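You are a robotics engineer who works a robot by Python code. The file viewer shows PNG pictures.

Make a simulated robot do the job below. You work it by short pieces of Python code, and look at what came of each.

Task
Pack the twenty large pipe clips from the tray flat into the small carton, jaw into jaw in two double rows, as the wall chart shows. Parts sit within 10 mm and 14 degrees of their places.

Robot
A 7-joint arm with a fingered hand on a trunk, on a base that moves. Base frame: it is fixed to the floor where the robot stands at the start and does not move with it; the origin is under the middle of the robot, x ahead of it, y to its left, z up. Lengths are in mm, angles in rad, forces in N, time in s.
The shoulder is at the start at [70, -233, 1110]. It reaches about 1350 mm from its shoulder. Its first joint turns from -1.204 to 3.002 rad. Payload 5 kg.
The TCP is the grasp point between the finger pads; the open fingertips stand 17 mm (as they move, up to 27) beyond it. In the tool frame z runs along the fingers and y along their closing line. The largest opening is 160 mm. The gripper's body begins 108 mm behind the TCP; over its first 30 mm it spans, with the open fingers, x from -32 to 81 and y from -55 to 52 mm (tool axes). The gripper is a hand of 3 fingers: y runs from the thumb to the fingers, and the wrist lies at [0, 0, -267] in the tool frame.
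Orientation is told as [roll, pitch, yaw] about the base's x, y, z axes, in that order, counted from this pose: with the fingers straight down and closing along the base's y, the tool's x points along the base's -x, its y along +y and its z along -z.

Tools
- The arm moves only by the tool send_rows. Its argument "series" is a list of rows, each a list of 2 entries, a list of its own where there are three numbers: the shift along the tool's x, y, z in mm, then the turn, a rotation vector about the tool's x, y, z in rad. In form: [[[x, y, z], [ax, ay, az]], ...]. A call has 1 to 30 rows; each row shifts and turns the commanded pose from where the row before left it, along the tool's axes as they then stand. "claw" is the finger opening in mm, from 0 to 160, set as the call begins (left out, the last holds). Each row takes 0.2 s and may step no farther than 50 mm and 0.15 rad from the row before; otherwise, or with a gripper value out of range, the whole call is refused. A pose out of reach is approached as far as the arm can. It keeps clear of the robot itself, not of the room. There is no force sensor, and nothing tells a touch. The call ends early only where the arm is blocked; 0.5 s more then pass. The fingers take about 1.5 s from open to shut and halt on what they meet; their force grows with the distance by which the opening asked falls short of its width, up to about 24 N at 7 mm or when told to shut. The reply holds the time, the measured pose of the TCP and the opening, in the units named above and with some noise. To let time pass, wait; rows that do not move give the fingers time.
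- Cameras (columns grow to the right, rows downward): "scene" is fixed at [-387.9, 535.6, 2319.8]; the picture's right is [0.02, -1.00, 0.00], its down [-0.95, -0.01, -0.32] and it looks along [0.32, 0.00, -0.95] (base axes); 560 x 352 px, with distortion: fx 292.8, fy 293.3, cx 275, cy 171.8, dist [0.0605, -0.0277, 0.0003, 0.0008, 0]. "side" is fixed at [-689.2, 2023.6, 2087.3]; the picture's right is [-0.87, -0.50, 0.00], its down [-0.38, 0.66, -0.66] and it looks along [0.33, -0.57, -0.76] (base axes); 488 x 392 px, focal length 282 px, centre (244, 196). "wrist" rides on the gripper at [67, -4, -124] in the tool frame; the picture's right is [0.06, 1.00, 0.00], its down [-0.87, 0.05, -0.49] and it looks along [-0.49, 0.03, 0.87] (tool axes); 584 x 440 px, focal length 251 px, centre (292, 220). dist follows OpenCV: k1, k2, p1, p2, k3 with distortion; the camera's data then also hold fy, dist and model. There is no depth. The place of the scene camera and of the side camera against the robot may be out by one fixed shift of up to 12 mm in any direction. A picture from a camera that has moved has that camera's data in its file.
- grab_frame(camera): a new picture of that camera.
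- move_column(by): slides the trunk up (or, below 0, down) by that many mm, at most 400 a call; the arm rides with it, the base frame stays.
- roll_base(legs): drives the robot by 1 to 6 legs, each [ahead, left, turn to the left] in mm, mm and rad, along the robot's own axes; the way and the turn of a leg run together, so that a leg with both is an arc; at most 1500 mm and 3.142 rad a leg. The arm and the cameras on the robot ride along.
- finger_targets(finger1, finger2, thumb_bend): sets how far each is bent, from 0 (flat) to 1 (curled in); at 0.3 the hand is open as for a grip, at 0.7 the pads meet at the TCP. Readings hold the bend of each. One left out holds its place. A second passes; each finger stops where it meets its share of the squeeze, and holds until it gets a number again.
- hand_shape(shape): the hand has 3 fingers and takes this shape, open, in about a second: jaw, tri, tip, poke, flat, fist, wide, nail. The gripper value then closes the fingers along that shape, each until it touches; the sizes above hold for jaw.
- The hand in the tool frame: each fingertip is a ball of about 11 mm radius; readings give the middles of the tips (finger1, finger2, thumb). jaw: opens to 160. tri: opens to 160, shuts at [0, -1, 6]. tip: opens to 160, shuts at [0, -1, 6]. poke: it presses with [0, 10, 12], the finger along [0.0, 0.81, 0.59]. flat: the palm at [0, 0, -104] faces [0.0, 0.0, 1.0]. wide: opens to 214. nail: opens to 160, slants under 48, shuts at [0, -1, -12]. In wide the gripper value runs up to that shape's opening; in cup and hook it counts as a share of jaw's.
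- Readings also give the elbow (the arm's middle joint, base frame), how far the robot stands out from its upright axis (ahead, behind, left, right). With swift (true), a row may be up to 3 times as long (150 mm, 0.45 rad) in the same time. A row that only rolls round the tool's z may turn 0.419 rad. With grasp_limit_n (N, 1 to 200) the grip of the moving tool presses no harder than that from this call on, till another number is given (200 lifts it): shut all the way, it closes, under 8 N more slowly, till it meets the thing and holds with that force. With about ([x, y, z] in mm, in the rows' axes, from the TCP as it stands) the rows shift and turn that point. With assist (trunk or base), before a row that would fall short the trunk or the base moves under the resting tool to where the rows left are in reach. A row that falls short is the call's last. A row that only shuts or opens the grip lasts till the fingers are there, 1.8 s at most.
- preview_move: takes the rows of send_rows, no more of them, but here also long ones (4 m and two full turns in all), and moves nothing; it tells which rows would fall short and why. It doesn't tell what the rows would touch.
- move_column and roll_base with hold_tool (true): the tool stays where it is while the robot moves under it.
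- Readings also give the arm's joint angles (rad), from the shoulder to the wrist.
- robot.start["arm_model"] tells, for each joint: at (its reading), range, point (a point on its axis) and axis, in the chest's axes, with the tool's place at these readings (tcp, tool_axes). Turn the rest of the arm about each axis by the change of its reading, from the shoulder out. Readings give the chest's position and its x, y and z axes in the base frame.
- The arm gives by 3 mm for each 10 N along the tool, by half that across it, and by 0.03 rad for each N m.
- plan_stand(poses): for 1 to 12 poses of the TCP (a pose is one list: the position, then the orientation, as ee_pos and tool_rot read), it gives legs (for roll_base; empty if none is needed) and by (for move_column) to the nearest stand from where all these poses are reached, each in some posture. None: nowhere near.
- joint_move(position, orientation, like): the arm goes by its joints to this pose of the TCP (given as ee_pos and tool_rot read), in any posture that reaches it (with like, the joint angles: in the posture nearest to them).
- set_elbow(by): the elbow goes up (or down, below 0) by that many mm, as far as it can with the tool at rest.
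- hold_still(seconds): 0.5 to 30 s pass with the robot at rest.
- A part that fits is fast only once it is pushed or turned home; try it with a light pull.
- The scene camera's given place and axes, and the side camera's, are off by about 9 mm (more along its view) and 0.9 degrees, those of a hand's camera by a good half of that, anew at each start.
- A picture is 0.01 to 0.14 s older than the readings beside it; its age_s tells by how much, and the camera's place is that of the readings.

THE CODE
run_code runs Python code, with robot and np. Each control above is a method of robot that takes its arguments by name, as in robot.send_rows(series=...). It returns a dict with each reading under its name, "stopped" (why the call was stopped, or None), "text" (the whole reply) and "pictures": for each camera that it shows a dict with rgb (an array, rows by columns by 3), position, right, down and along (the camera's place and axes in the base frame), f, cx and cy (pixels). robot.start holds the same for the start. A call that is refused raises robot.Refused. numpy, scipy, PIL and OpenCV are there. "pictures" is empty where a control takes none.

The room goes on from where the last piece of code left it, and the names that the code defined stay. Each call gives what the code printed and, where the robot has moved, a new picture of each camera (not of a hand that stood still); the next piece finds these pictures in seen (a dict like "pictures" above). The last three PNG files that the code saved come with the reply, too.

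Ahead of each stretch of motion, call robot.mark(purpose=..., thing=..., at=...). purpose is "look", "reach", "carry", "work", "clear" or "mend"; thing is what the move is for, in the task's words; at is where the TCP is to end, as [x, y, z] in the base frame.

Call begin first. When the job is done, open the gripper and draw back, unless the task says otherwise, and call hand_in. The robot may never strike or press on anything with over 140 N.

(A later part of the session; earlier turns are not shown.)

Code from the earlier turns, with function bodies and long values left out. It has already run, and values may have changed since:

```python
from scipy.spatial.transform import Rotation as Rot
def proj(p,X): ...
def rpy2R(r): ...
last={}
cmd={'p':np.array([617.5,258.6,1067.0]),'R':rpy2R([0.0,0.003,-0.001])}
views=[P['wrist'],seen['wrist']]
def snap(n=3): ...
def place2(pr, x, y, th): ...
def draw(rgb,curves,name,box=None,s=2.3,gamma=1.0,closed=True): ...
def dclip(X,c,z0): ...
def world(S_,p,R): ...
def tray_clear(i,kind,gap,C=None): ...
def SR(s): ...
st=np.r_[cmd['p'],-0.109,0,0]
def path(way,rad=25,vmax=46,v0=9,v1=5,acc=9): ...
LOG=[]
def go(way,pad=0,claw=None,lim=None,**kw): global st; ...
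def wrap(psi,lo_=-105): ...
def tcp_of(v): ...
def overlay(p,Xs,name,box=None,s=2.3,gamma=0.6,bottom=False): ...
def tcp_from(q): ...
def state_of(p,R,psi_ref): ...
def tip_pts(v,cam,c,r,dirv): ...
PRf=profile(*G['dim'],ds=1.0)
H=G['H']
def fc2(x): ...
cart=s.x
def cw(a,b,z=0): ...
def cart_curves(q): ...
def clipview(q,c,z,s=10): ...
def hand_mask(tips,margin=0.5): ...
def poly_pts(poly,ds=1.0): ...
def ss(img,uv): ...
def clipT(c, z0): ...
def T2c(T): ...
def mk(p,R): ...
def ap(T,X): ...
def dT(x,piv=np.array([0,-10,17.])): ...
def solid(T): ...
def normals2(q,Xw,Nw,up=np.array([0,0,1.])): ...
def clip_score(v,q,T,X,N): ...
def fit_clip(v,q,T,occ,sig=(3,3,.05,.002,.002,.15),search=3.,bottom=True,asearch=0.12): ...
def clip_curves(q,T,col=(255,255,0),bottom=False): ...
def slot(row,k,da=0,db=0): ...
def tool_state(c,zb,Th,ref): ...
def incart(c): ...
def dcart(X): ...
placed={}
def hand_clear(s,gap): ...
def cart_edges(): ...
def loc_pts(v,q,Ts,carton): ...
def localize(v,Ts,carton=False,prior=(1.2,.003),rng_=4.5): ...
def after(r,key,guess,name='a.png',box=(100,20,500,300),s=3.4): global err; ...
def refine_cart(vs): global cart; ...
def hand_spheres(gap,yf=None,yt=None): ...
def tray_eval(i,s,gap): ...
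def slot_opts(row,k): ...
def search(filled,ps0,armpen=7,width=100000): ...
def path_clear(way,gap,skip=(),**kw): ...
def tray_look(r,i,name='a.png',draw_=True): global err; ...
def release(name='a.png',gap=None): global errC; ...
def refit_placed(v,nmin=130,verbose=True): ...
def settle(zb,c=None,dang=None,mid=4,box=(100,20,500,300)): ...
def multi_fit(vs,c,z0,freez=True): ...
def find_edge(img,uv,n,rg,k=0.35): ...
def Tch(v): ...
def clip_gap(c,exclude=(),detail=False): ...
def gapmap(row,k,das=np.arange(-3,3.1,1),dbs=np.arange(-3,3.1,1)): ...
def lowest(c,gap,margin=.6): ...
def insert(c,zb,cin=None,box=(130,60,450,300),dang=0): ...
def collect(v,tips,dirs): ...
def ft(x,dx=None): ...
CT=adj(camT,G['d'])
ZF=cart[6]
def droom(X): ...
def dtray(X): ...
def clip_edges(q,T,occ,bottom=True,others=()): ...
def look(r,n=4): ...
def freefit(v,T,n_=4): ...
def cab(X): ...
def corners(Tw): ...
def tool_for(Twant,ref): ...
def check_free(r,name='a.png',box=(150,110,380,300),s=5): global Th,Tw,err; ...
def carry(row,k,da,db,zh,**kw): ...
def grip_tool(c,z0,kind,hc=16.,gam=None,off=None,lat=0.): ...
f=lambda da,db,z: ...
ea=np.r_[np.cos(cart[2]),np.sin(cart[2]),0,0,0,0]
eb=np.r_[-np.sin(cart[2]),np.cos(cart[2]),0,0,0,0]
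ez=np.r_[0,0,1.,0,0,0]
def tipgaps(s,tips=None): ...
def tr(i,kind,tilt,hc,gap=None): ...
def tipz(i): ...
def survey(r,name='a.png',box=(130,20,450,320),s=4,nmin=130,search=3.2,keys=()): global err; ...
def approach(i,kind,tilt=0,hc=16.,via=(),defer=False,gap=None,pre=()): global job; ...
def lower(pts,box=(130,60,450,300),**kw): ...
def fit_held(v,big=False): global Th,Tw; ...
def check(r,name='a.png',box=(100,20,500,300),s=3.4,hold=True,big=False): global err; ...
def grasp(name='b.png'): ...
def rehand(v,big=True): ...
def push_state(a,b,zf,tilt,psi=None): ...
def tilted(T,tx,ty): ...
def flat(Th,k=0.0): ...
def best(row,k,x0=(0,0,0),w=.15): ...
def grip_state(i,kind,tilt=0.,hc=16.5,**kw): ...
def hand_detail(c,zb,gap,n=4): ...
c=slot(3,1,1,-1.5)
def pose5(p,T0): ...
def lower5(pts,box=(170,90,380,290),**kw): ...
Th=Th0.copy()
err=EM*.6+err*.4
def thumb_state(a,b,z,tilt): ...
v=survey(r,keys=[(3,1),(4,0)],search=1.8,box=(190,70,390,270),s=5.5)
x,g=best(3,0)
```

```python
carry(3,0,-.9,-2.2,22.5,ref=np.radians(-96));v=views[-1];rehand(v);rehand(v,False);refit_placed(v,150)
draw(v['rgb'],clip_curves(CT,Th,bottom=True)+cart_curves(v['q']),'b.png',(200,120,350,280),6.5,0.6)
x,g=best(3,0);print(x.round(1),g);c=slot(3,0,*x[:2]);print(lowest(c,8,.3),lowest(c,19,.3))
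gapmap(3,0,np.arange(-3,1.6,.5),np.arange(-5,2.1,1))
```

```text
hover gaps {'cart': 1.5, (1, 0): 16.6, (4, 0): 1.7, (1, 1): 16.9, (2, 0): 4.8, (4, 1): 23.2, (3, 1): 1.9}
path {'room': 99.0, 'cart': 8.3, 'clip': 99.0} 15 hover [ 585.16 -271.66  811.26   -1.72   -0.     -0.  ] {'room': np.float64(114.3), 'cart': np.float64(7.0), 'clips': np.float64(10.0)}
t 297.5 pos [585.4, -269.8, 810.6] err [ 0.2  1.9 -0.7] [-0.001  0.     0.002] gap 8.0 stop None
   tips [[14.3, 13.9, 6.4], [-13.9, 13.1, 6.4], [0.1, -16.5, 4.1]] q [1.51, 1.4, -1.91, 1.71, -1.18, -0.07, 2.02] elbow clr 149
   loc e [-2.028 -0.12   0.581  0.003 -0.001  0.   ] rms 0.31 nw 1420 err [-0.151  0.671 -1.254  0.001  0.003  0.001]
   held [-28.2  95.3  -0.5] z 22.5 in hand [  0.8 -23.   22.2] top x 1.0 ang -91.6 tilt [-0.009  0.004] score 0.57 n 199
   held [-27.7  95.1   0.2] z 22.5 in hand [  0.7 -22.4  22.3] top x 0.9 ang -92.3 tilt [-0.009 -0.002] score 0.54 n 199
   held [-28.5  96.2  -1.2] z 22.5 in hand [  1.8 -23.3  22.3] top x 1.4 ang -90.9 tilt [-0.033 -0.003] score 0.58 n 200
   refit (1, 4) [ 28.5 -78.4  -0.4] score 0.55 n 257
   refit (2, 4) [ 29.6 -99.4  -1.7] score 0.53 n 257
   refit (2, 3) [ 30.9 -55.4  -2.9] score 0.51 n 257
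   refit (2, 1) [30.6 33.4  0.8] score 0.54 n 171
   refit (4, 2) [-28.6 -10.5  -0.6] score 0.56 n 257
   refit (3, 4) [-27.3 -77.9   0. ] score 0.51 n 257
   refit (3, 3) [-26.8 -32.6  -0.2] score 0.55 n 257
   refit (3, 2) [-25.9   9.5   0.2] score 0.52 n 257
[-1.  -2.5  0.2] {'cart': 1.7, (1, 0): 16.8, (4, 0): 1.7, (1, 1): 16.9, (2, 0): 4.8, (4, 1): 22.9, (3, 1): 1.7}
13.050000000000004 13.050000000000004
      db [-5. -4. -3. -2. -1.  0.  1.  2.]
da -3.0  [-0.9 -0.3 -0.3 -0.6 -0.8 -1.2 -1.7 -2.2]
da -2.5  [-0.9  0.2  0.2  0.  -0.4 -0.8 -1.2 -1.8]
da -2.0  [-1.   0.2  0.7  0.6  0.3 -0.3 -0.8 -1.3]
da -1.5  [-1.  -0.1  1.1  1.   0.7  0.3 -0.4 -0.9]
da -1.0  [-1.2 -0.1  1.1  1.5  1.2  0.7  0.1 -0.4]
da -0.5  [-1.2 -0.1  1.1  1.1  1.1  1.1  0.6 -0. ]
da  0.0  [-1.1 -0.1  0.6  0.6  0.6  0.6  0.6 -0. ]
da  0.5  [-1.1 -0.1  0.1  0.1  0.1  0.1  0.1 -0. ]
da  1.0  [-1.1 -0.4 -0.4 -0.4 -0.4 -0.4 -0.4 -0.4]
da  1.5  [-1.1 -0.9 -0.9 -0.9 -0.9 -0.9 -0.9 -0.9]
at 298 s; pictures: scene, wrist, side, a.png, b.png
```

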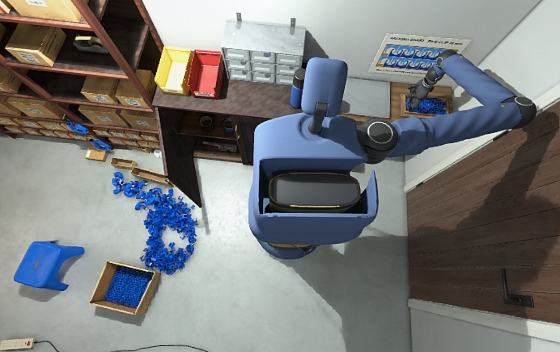

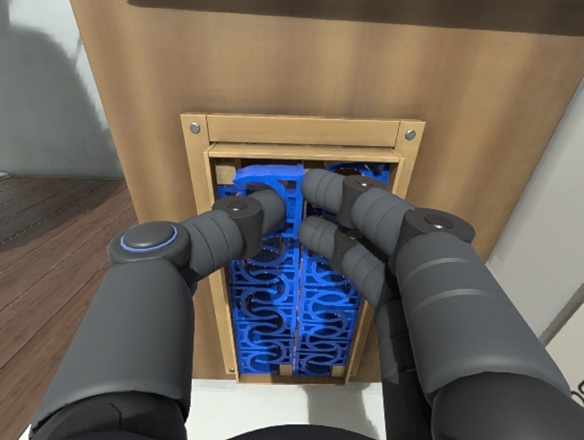

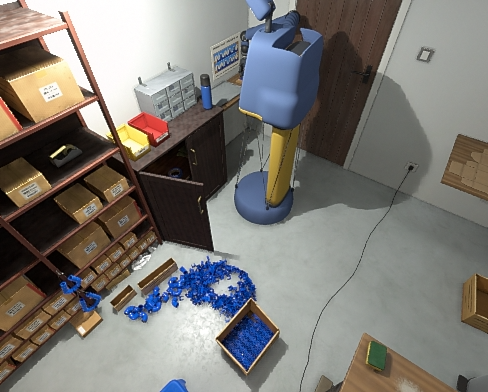

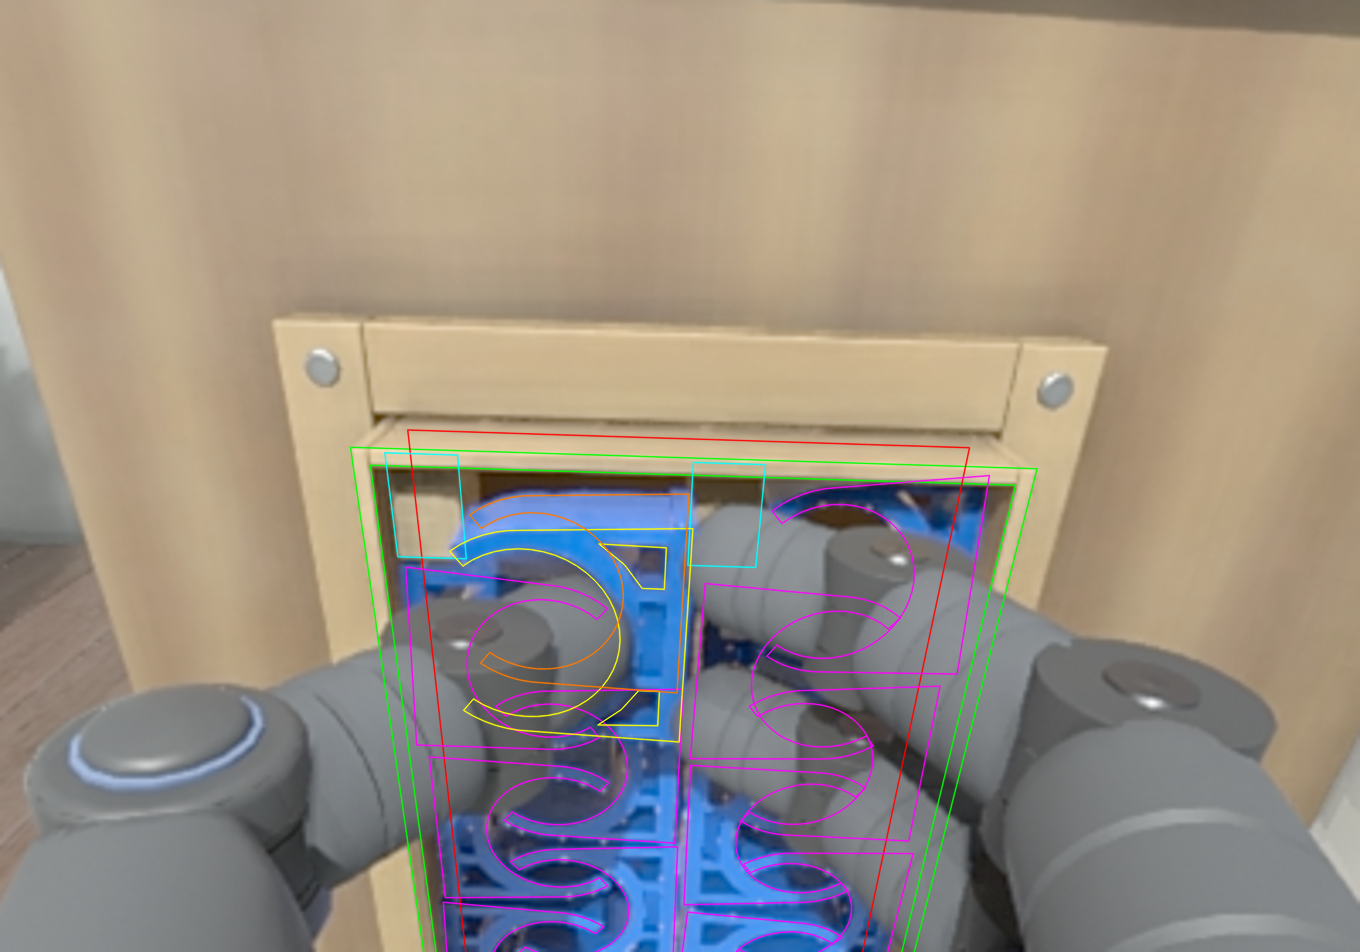

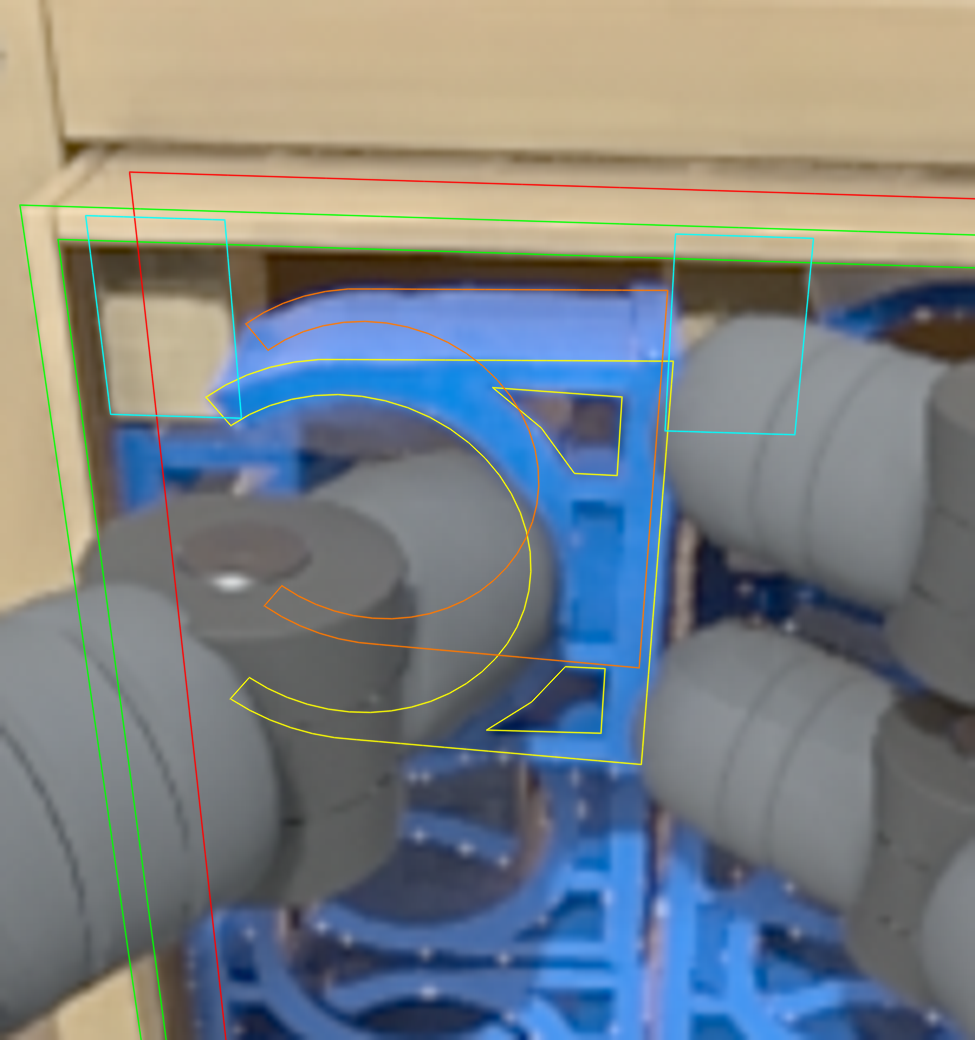

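```python
R0=np.array([[1,0,0],[0,-1,0],[0,0,-1.]])
Th=mk(np.array([0.95,-22.7,22.4]),Rot.from_euler('z',np.radians(-1.7)).as_matrix()@R0);print(np.degrees(np.arctan2(Th[1,1],Th[0,1])),incart(T2c(mk(*tcp_from(v['q']))@Th)))
Th0=Th.copy();err=np.array([-.4,.75,-.7,.003,0,0])
v=lower5([(-1.05,-2.2,21.5,0,0),(-1.05,-2.2,18,0,0),(-1.05,-2.2,12.9,0,0)],box=(190,110,370,280))
print('with the hover pose',incart(T2c(mk(*tcp_from(v['q']))@Th0)))
draw(v['rgb'],clip_curves(CT,Th0,bottom=True)+cart_curves(v['q']),'b.png',(200,120,350,280),6.5,0.6)
```

```text
-91.7 [-27.9  95.4  -0.4]
[{'room': 113.5, 'cart': 1.2, 'clips': 0.3}, {'room': 111.3, 'cart': 1.3, 'clips': 0.3}]
Traceback (most recent call last):
  File "code168", line 4, in <module>
    v=lower5([(-1.05,-2.2,21.5,0,0),(-1.05,-2.2,18,0,0),(-1.05,-2.2,12.9,0,0)],box=(190,110,370,280))
  File "code159", line 8, in lower5
    r=go([s-E for s in ss_],**{**dict(v0=3,v1=2.5,acc=2,rad=3),**kw});v=check(r,box=box,s=4);print('   gaps',clip_gap(T2c(Tw),detail=True));print(corners(Tw).T[2,:4]);return v
  File "code27", line 34, in go
    r=send([(s[:3],SR(s)) for s in part],**args);args={}
  File "code4", line 27, in send
    r=robot.send_rows(series=rows,**kw)
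Refused: row 1 steps farther than a row can; nothing moved
at 298 s; pictures: scene, wrist, side
```

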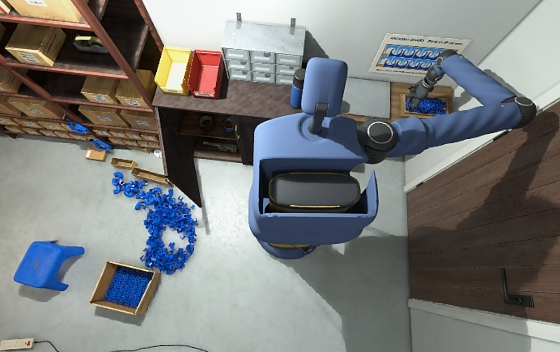

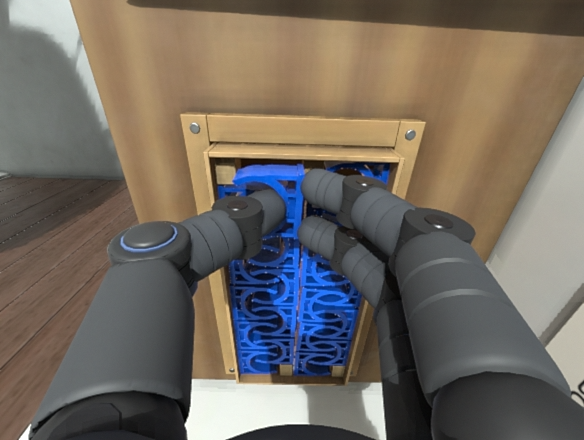

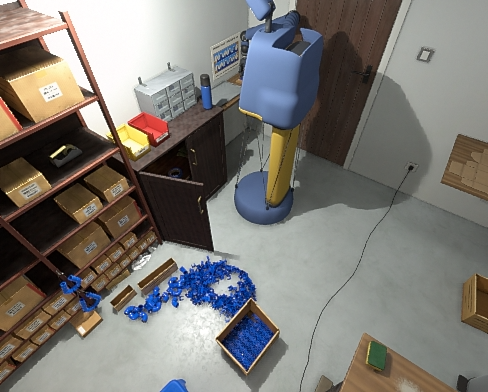

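```python
T0=flat(Th,.3);ss_=[pose5(p,T0) for p in [(-1.05,-2.2,21.5,0,0),(-1.05,-2.2,18,0,0),(-1.05,-2.2,12.9,0,0)]]
print(st,ss_,path([st]+[s-err*[1,1,1,1,0,0] for s in ss_],v0=3,v1=2.5,acc=2,rad=3))
```

```text
[ 585.16074551 -271.66182133  811.26321544   -1.71667555   -0.           -0.        ] [array([ 583.95195405, -271.02807715,  809.19405598,    1.43337708,    0.        ,    0.        ]), array([ 583.95195405, -271.02807715,  805.69405598,    1.43337708,    0.        ,    0.        ]), array([ 583.95195405, -271.02807715,  800.59405598,    1.43337708,    0.        ,    0.        ])] [array([ 585.15752605, -271.66228409,  811.2577654 ,   -1.70414847,   -0.        ,   -0.        ]), array([ 585.15282996, -271.66295911,  811.24981564,   -1.68587572,   -0.        ,   -0.        ]), array([ 585.146534  , -271.66386409,  811.23915755,   -1.66137779,   -0.        ,   -0.        ]), array([ 585.13865444, -271.6649967 ,  811.22581866,   -1.63071796,   -0.        ,   -0.        ]), array([ 585.12920819, -271.66635451,  811.20982761,   -1.59396207,   -0.        ,   -0.        ]), array([ 585.11819768, -271.66793716,  811.19118851,   -1.55111957,   -0.        ,   -0.        ]), array([ 585.10561632, -271.66974561,  811.16989021,   -1.50216481,   -0.        ,   -0.        ]), array([ 585.09146117, -271.67178027,  811.14592771,   -1.44708632,   -0.        ,   -0.        ]), array([ 585.07573546, -271.67404069,  811.11930651,   -1.38589671,   -0.        ,   -0.        ]), array([ 585.05844386, -271.67652618,  811.09003449,   -1.31861414,   -0.        ,   -0.        ]), array([ 585.03957962, -271.67923773,  811.05810025,   -1.24521235,   -0.        ,   -0.        ]), array([ 585.019147  , -271.68217472,  811.02351096,   -1.16570788,   -0.        ,   -0.        ]), array([ 584.99714546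, -271.68533723,  810.98626574,   -1.08009867,   -0.        ,   -0.        ]), array([ 584.97357264, -271.68872559,  810.94636059,   -0.98837551,   -0.        ,   -0.        ]), array([ 584.94843187, -271.69233932,  810.90380113,   -0.89055137,   -0.        ,   -0.        ]), array([ 584.92172032, -271.69617885,  810.85858258,   -0.78661522,   -0.        ,   -0.        ]), array([ 584.89343897, -271.70024401,  810.81070661,   -0.67657091,   -0.        ,   -0.        ]), array([ 584.86358762, -271.70453485,  810.76017286,   -0.56041764,   -0.        ,   -0.        ]), array([ 584.8321677 , -271.70905116,  810.70698378,   -0.43816098,   -0.        ,   -0.        ]), array([ 584.80002396, -271.7136715 ,  810.65256938,   -0.31308791,   -0.        ,   -0.        ]), array([ 584.76892169, -271.71814215,  810.59991801,   -0.19206723,   -0.        ,   -0.        ]), array([ 584.7389188 , -271.72245477,  810.54912774,   -0.07532432,   -0.        ,   -0.        ]), array([ 584.71001423, -271.72660952,  810.50019675,    0.03714498,   -0.        ,   -0.        ]), array([ 584.6822086 , -271.7306063 ,  810.4531261 ,    0.14533823,   -0.        ,   -0.        ]), array([ 584.65550175, -271.73444515,  810.40791552,    0.24925606,   -0.        ,   -0.        ]), array([ 584.6298929 , -271.73812617,  810.36456368,    0.34890152,   -0.        ,   -0.        ]), array([ 584.60538346, -271.74164916,  810.32307297,    0.44426911,   -0.        ,   -0.        ]), array([ 584.58197366, -271.74501409,  810.28344378,    0.53535796,   -0.        ,   -0.        ]), array([ 584.55966176, -271.7482212 ,  810.24567317,    0.6221748 ,   -0.        ,   -0.        ]), array([ 584.53844857, -271.75127039,  810.2097625 ,    0.7047165 ,   -0.        ,   -0.        ]), array([ 584.51833457, -271.75416158,  810.1757126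 ,    0.78298119,   -0.        ,   -0.        ]), array([ 584.49931813, -271.75689501,  810.14352069,    0.85697521,   -0.        ,   -0.        ]), array([ 584.4814023 , -271.75947023,  810.11319195,    0.92668671,   -0.        ,   -0.        ]), array([ 584.46458328, -271.7618878 ,  810.08471993,    0.99213047,   -0.        ,   -0.        ]), array([ 584.44886555, -271.76414707,  810.05811223,    1.05328904,   -0.        ,   -0.        ]), array([ 584.43424469, -271.76624867,  810.03336138,    1.11017959,   -0.        ,   -0.        ]), array([ 584.42072396, -271.76819215,  810.01047285,    1.16278952,   -0.        ,   -0.        ]), array([ 584.40830173, -271.76997772,  809.98944394,    1.21112509,   -0.        ,   -0.        ]), array([ 584.39697354, -271.77160604,  809.97026705,    1.25520373,   -0.        ,   -0.        ]), array([ 584.38674822, -271.77307583,  809.95295715,    1.29499103,   -0.        ,   -0.        ]), array([ 584.37762888, -271.77438664,  809.93751952,    1.33047488,   -0.        ,   -0.        ]), array([ 584.36960307, -271.77554027,  809.92393306,    1.36170375,   -0.        ,   -0.        ]), array([ 584.36267244, -271.77653648,  809.91220057,    1.38867121,   -0.        ,   -0.        ]), array([ 584.3568515 , -271.77737318,  809.90234662,    1.4113208 ,   -0.        ,   -0.        ]), array([ 584.35213793, -271.77805071,  808.97602019,    1.42966158,   -0.        ,   -0.        ]), array([ 584.35195405, -271.77807715,  804.50168444,    1.43037708,    0.        ,    0.        ]), array([ 584.35195405, -271.77807715,  801.29405598,    1.43037708,    0.        ,    0.        ])]
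at 298 s; pictures: none, as the robot has not moved
```

```python
import types
users=[n for n,f in list(globals().items()) if isinstance(f,types.FunctionType) and 'R0' in f.__code__.co_names];print(users)
R0=np.diag([-1.,1.,-1.])
print(np.abs(SR(st)-cmd['R']).max(),np.abs(st[:3]-cmd['p']).max(),Rot.from_matrix(rpy2R(last['tool_rot'])@SR(st).T).as_rotvec().round(4))
Th=Th0.copy();T0=flat(Th,.3);ss_=[pose5(p,T0) for p in [(-1.05,-2.2,21.5,0,0),(-1.05,-2.2,18,0,0),(-1.05,-2.2,12.9,0,0)]]
print(st.round(3),[s.round(3) for s in ss_],err,[{a:float(b) for a,b in hand_clear(ss_[-1],g_).items()} for g_ in(8,19)])
```

```text
['rpy2R', 'R2rpy']
0.0 0.0 [-0.001   0.0001  0.0017]
[ 585.161 -271.662  811.263   -1.717   -0.      -0.   ] [array([ 583.952, -271.028,  809.194,   -1.708,    0.   ,    0.   ]), array([ 583.952, -271.028,  805.694,   -1.708,    0.   ,    0.   ]), array([ 583.952, -271.028,  800.594,   -1.708,    0.   ,    0.   ])] [-0.4    0.75  -0.7    0.003  0.     0.   ] [{'room': 113.5, 'cart': 1.2, 'clips': 0.3}, {'room': 111.3, 'cart': 1.3, 'clips': 0.3}]
at 298 s; pictures: none, as the robot has not moved
```

```python
v=lower5([(-1.05,-2.2,21.5,0,0),(-1.05,-2.2,18,0,0),(-1.05,-2.2,12.9,0,0)],box=(190,110,370,280))
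print('with the hover pose',incart(T2c(mk(*tcp_from(v['q']))@Th0)))
draw(v['rgb'],clip_curves(CT,Th0,bottom=True)+cart_curves(v['q']),'b.png',(200,120,350,280),6.5,0.6)
```

```text
[{'room': 113.5, 'cart': 1.2, 'clips': 0.3}, {'room': 111.3, 'cart': 1.3, 'clips': 0.3}]
t 298.6 pos [585.8, -271.0, 800.6] err [ 1.4  0.8 -0.7] [-0.001 -0.001  0.003] gap 7.0 stop None
   tips [[14.4, 10.6, 6.2], [-14.7, 12.6, 6.2], [-0.4, -13.0, 3.4]] q [1.52, 1.39, -1.94, 1.7, -1.15, -0.07, 2.01] elbow clr 152
   loc e [-2.8    0.778  0.426  0.002  0.001  0.003] rms 0.31 nw 1422 err [-0.295  0.817 -0.674  0.004  0.003  0.   ]
   held [-29.6  95.1  -0.1] z 13.1 in hand [  0.9 -23.5  22.2] top x 0.8 ang -91.6 tilt [-0.021  0.006] score 0.65 n 172
   gaps {'cart': 1.0, (1, 0): 17.4, (4, 0): 0.9, (1, 1): 17.7, (2, 0): 5.6, (4, 1): 23.3, (3, 1): 1.9}
[13.5 13.6 12.8 12.5]
with the hover pose [-28.9  95.1   0.1]
at 299 s; pictures: scene, wrist, side, a.png, b.png
```

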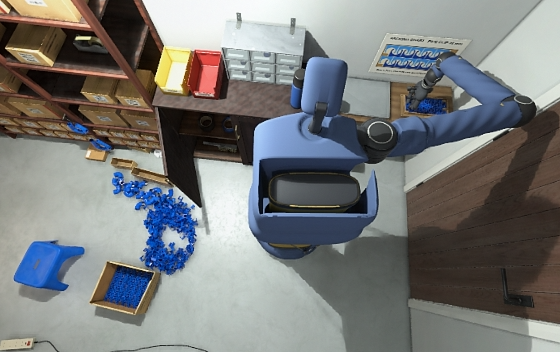

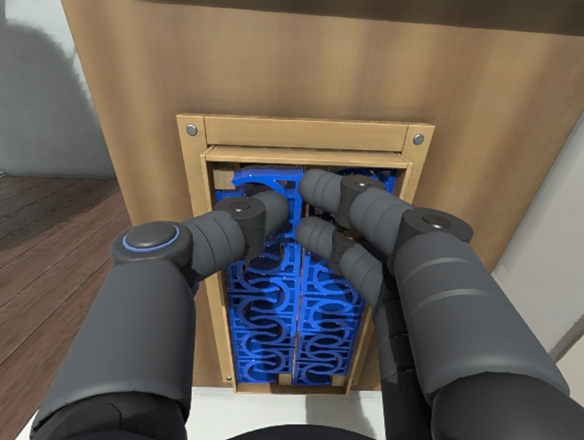

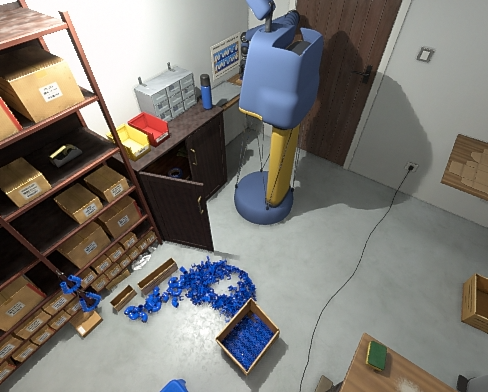

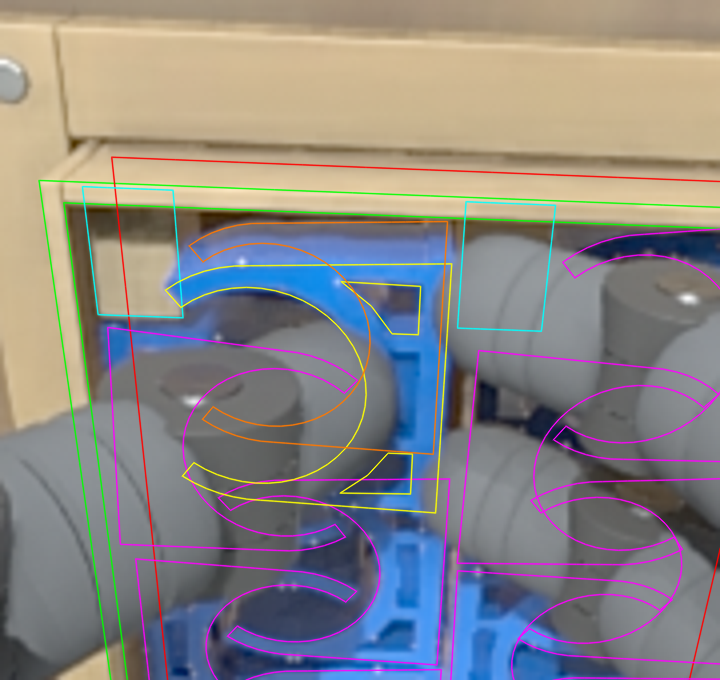

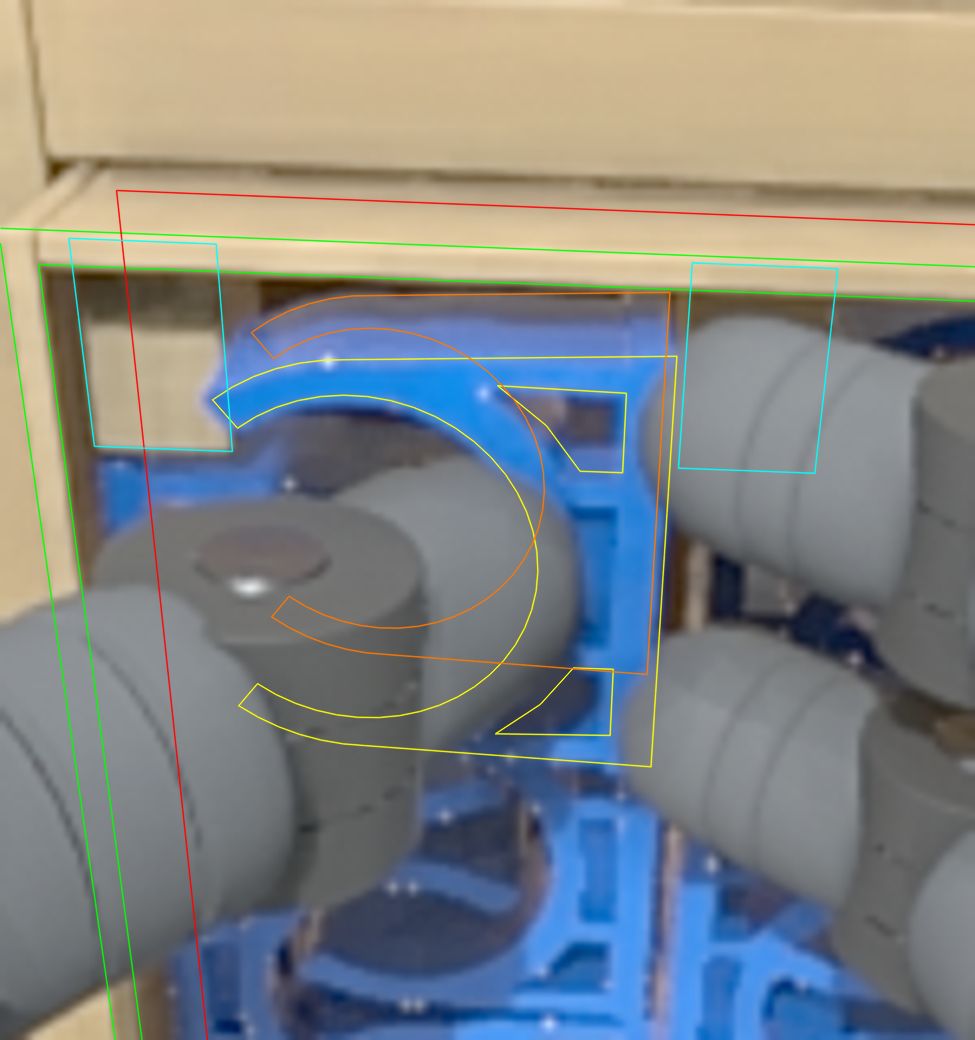

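```python
from PIL import Image
vh=[w for w in views if 'r' in w and abs(w['r'].get('time',0)-297.5)<.2][0];vn=look(LOG[-1][1])
def crop(w):
    a=np.clip(np.array(w['rgb'],float)[155:250,222:322]/255,0,1)**.6*255
    return np.array(Image.fromarray(a.astype(np.uint8)).resize((800,760),Image.BICUBIC))
A_,B_=crop(vh),crop(vn)
for im in(A_,B_):
    im[::80,::4]=255;im[::4,::80]=255
Image.fromarray(np.concatenate([A_,B_],1)).save('c.png')
print(last['text'][:900])
```

```text
time: 298.6
ee_pos: [585.8, -271.0, 800.6]
tool_rot: [0.001, -0.001, -1.708]
finger_gap: 7.0
shape: tip
bend: [0.7, 0.7, 0.68]
fingertips: [[14.4, 10.6, 6.2], [-14.7, 12.6, 6.2], [-0.4, -13.0, 3.4]]
joint angles: [1.517, 1.389, -1.944, 1.7, -1.147, -0.07, 2.009]
elbow: [207.3, -358.4, 1341.6]
joints allow a turn about the tool's z of: [0.873, -5.061]
trunk travel left (down, up): [-750.0, 190.0]
robot x, y, heading: [-1.0, 418.5, 0.003]
stands out: [652.0, 280.0, 280.0, 866.0]
chest position: [2.5, 411.0, 1363.8]
chest axes: [[1.0, 0.0019, -0.0027], [-0.0019, 1.0, 0.0062], [0.0027, -0.0062, 1.0]]
at 299 s; pictures: c.png
```

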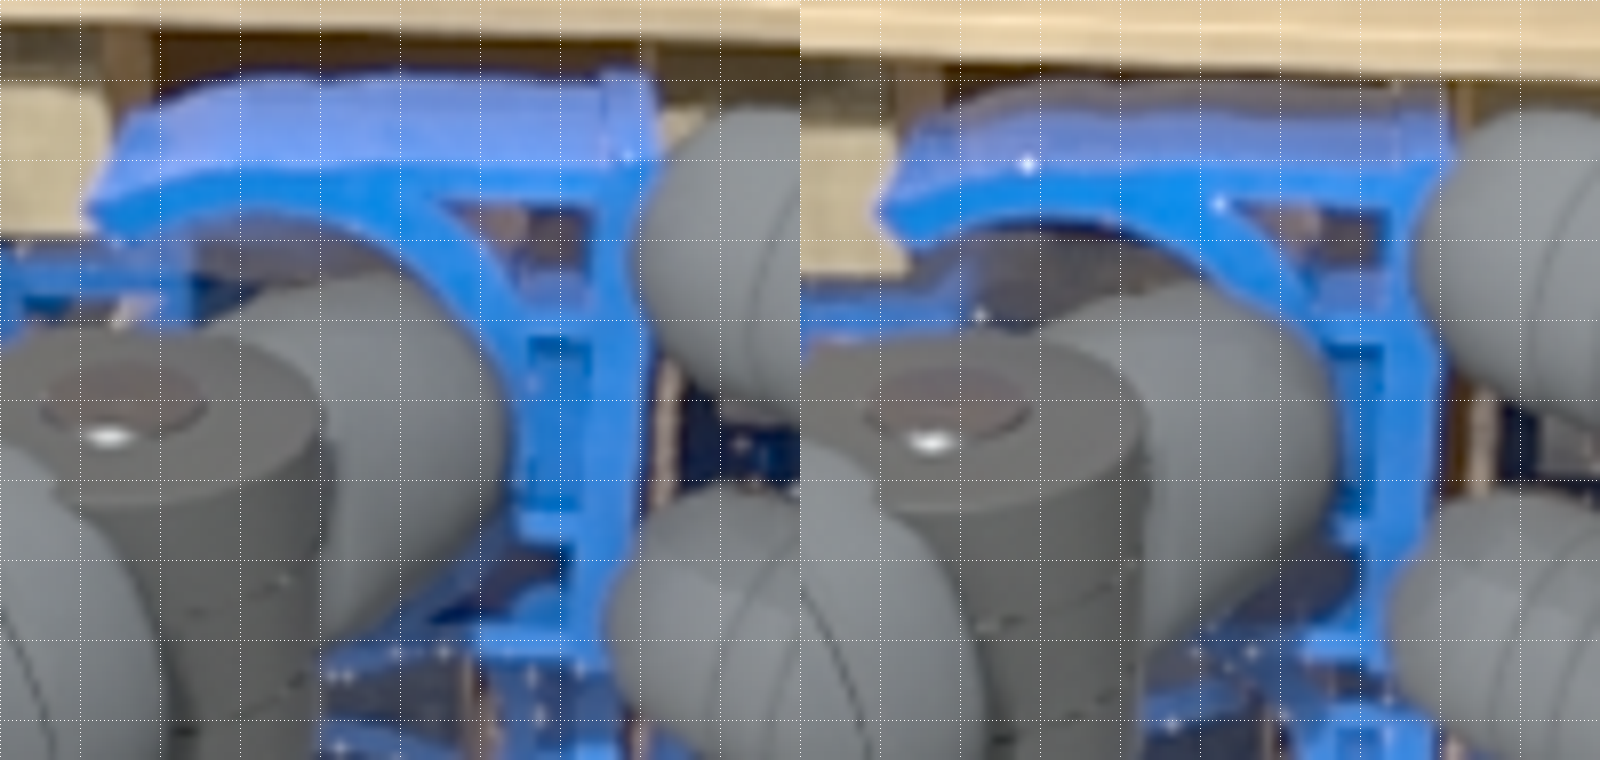

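```python
Tw=mk(*tcp_from(v['q']))@Th0
v=release(gap=19)
```

```text
t 299.9 pos [585.3, -271.0, 800.8] err [ 0.9  0.8 -0.5] [-0.001 -0.001  0.003] gap 19.4 stop None
   tips [[15.1, 17.8, 6.0], [-15.1, 18.1, 6.1], [-0.5, -20.9, 4.4]] q [1.52, 1.39, -1.94, 1.7, -1.15, -0.07, 2.01] elbow clr 152
   free fit: z 2.3 tilt [-0.015 -0.038] score 0.76
   placed (3, 0) [-27.3  93.7   2.1] score 0.74 n 225
at 300 s; pictures: scene, wrist, side, a.png
```

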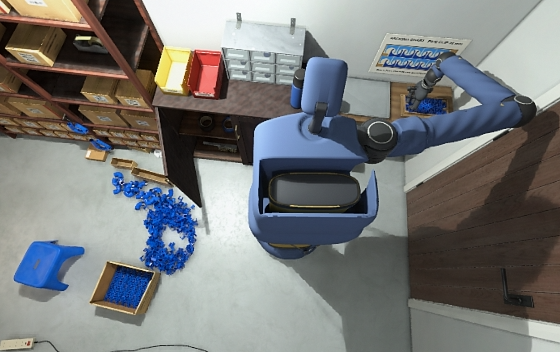

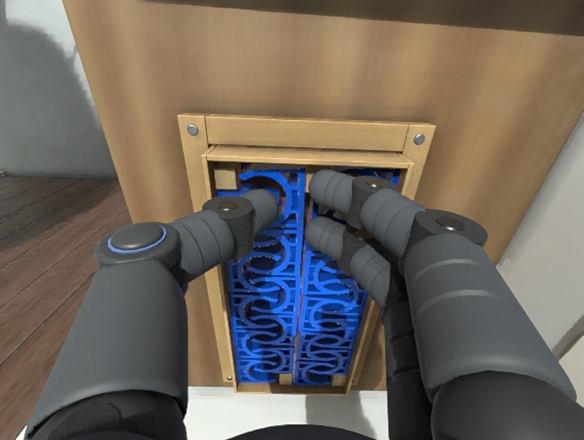

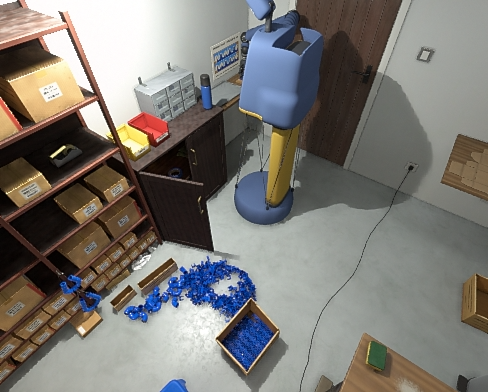

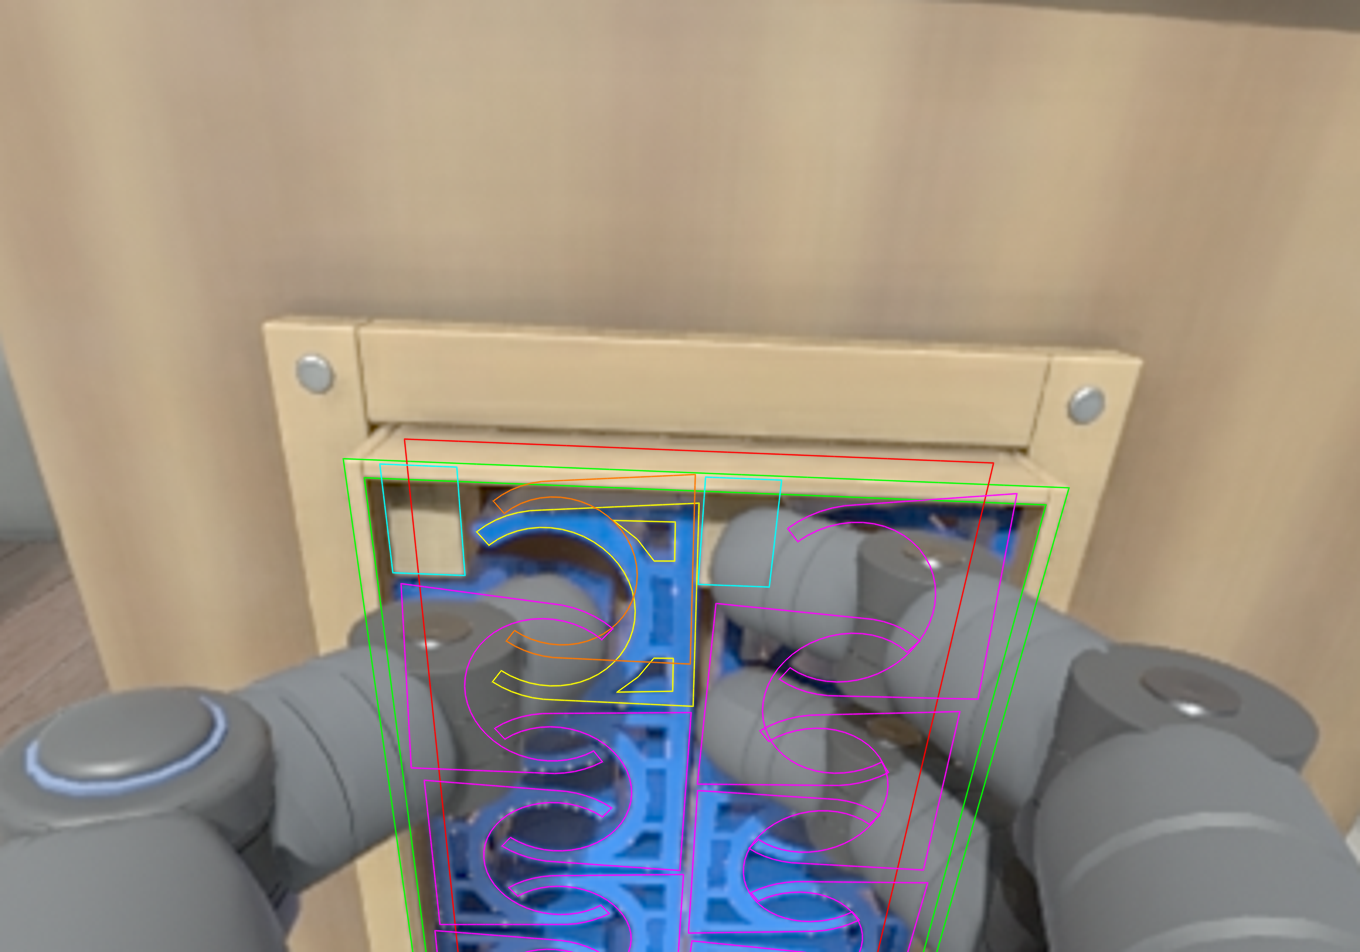

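```python
up=st+ez*45;fin=st+ez*150-ea*20
print(path_clear([up,fin],120))
robot.mark(purpose='clear',thing='pipe clips',at=fin[:3].tolist())
go([up],v0=8,v1=20)
r=go([fin],claw=130,v0=20,v1=6)
v=snap(6);v['r']=r;v['occ']=hand_mask(r['fingertips']);v['occ2']=hand_mask(r['fingertips'],2.5);views.append(v)
draw(v['rgb'],[],'a.png',(190,90,370,330),5,.7)
```

```text
({'room': 82.8, 'cart': 1.5, 'clip': 99.0}, 8)
t 301.5 pos [584.3, -270.5, 844.6] err [-0.1  1.3 -1.7] [-0.002 -0.004  0.002] gap 18.9 stop None
   tips [[14.5, 20.6, 5.9], [-15.0, 19.5, 5.8], [-0.1, -21.4, 4.8]] q [1.56, 1.42, -1.89, 1.74, -1.24, -0.06, 2.02] elbow clr 144
t 303.1 pos [564.1, -269.0, 949.2] err [-0.4  0.6 -2.1] [ 0.    -0.005  0.004] gap 129.7 stop None
   tips [[14.9, 75.0, 7.4], [-14.3, 74.7, 5.2], [-0.4, -76.8, 4.3]] q [1.65, 1.5, -1.76, 1.84, -1.46, -0.03, 2.05] elbow clr 135
at 303 s; pictures: scene, wrist, side, a.png
```

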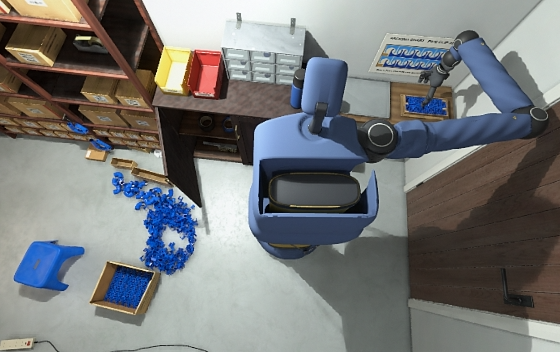

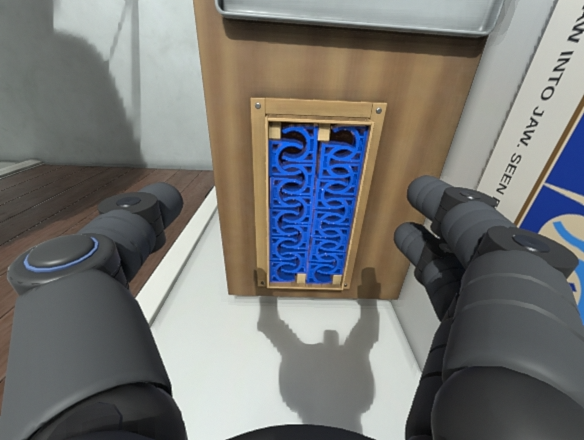

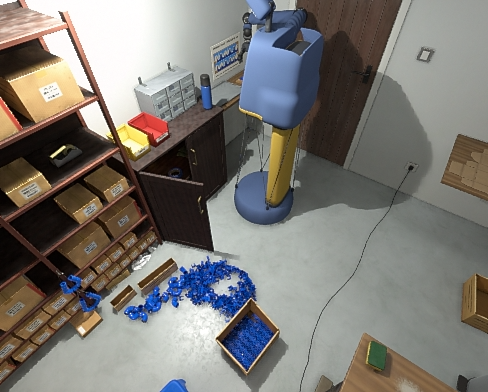

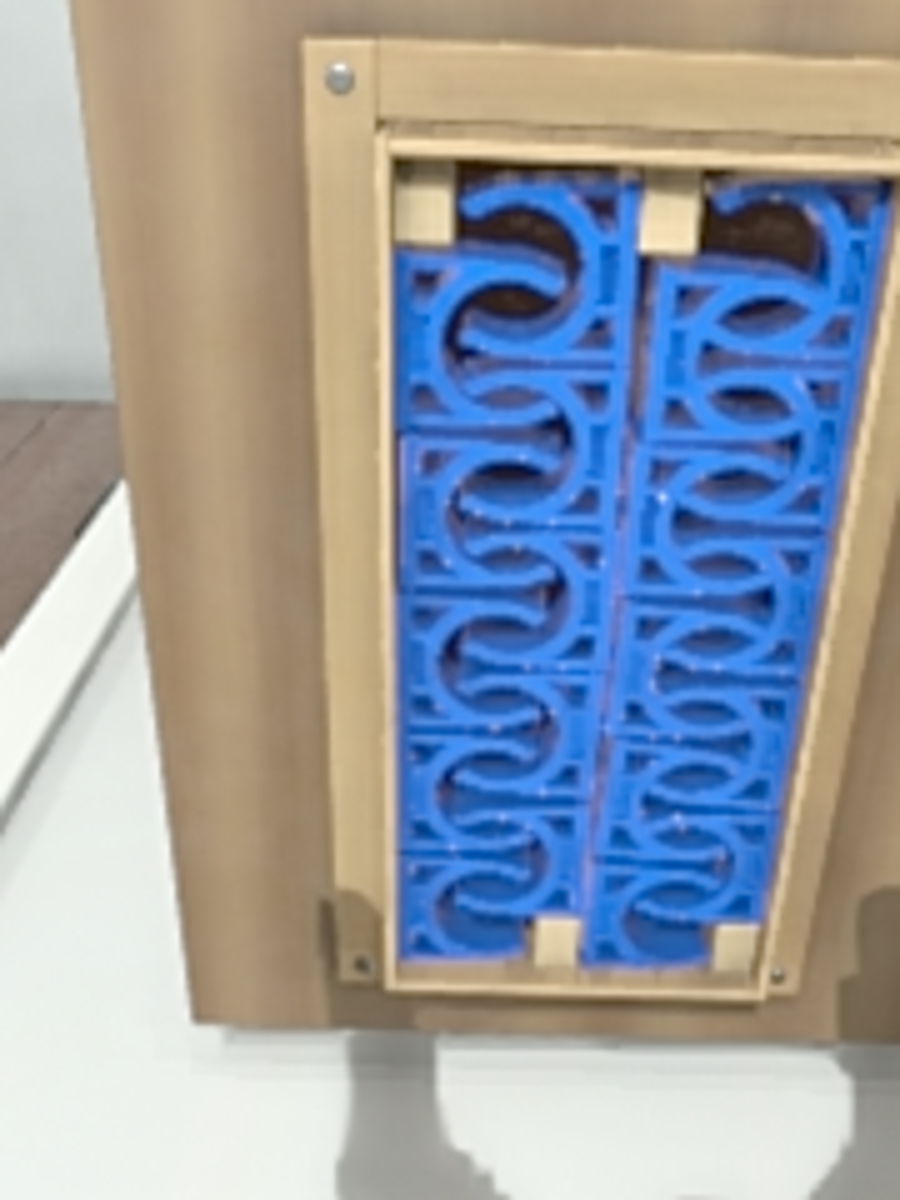

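```python
import cv2
q=localize(v,[clipT(c,ZF) for c in placed.values()],True,(2.,.004));print(v['e'].round(3),'rms %.2f'%v['rms'])
sc_=5;bb,aa=np.meshgrid(np.arange(130,-130,-1/sc_),np.arange(66,-66,-1/sc_))
P=np.c_[cart[0]+aa.ravel()*ea[0]+bb.ravel()*eb[0],cart[1]+aa.ravel()*ea[1]+bb.ravel()*eb[1],np.full(aa.size,ZF+H)]
uv=proj(q,P).astype(np.float32)
top=cv2.remap(np.array(v['rgb'],np.float32),uv[:,0].reshape(aa.shape),uv[:,1].reshape(aa.shape),cv2.INTER_CUBIC)
top=(np.clip(top/255,0,1)**.7*255).astype(np.uint8);ov=top.copy();worst=[0,0]
for k in sorted(placed):
    T,sc,n=fit_clip(v,q,clipT(placed[k],ZF),v['occ'],(1,1,.05,.002,.002,.03),1.0,False,.04)
    c=incart(T2c(T));nom=incart(slot(*k));d=np.hypot(*(c-nom)[:2]);worst=[max(worst[0],d),max(worst[1],abs(c[2]))]
    print(k,c,'off %.1f mm'%d,'score %.2f'%sc)
    w=cab(np.c_[place2(PRf,*T2c(T)),[0]*len(PRf)]);cv2.polylines(ov,[np.c_[(130-w[:,1])*sc_,(66-w[:,0])*sc_].astype(np.int32)],True,(255,255,0),1)
print('worst',worst)
Image.fromarray(np.concatenate([top,ov],0)).save('a.png')
s0_=robot.start['pictures']['scene']['rgb'];s1_=seen['scene']['rgb']
Image.fromarray(np.concatenate([np.array(Image.fromarray(np.array(x,np.uint8)[15:135,140:480]).resize((1360,480),Image.BICUBIC)) for x in(s0_,s1_)],0)).save('b.png')
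Image.fromarray(np.array(s0_,np.uint8)[28:84,365:475]).resize((1100,560),Image.BICUBIC).save('c.png')
```

```text
[-3.968 -0.724  1.643  0.005  0.001  0.001] rms 0.31
(1, 0) [28.4 96.9  1.3] off 1.1 mm score 0.72
(1, 1) [28.5 54.2  0.3] off 1.2 mm score 0.63
(1, 2) [28.6 10.  -0.4] off 1.5 mm score 0.54
(1, 3) [ 28.4 -34.8  -1. ] off 2.6 mm score 0.44
(1, 4) [ 28.8 -78.5  -0.7] off 3.4 mm score 0.43
(2, 0) [32.2 76.   0.4] off 3.3 mm score 0.61
(2, 1) [30.9 32.8 -0.1] off 2.0 mm score 0.53
(2, 2) [ 31.3 -11.9  -2.4] off 2.6 mm score 0.44
(2, 3) [ 31.3 -55.7  -3.5] off 2.9 mm score 0.39
(2, 4) [ 29.1 -99.4  -2.2] off 2.2 mm score 0.39
(3, 0) [-28.   94.1   2. ] off 3.1 mm score 0.75
(3, 1) [-27.5  51.7  -0.5] off 2.3 mm score 0.60
(3, 2) [-26.3   9.4   0.1] off 2.1 mm score 0.47
(3, 3) [-27.  -32.8  -0.1] off 1.0 mm score 0.45
(3, 4) [-27.5 -78.4   0.3] off 2.9 mm score 0.39
(4, 0) [-28.   76.9  -1.1] off 1.6 mm score 0.69
(4, 1) [-27.1  33.1  -0.9] off 0.7 mm score 0.64
(4, 2) [-28.  -10.7  -0.7] off 0.7 mm score 0.48
(4, 3) [-28.5 -54.   -0.6] off 1.2 mm score 0.38
(4, 4) [-28.7 -98.2   0.4] off 1.7 mm score 0.34
worst [np.float64(3.3541019662496847), np.float64(3.5)]
at 303 s; pictures: a.png, b.png, c.png
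```

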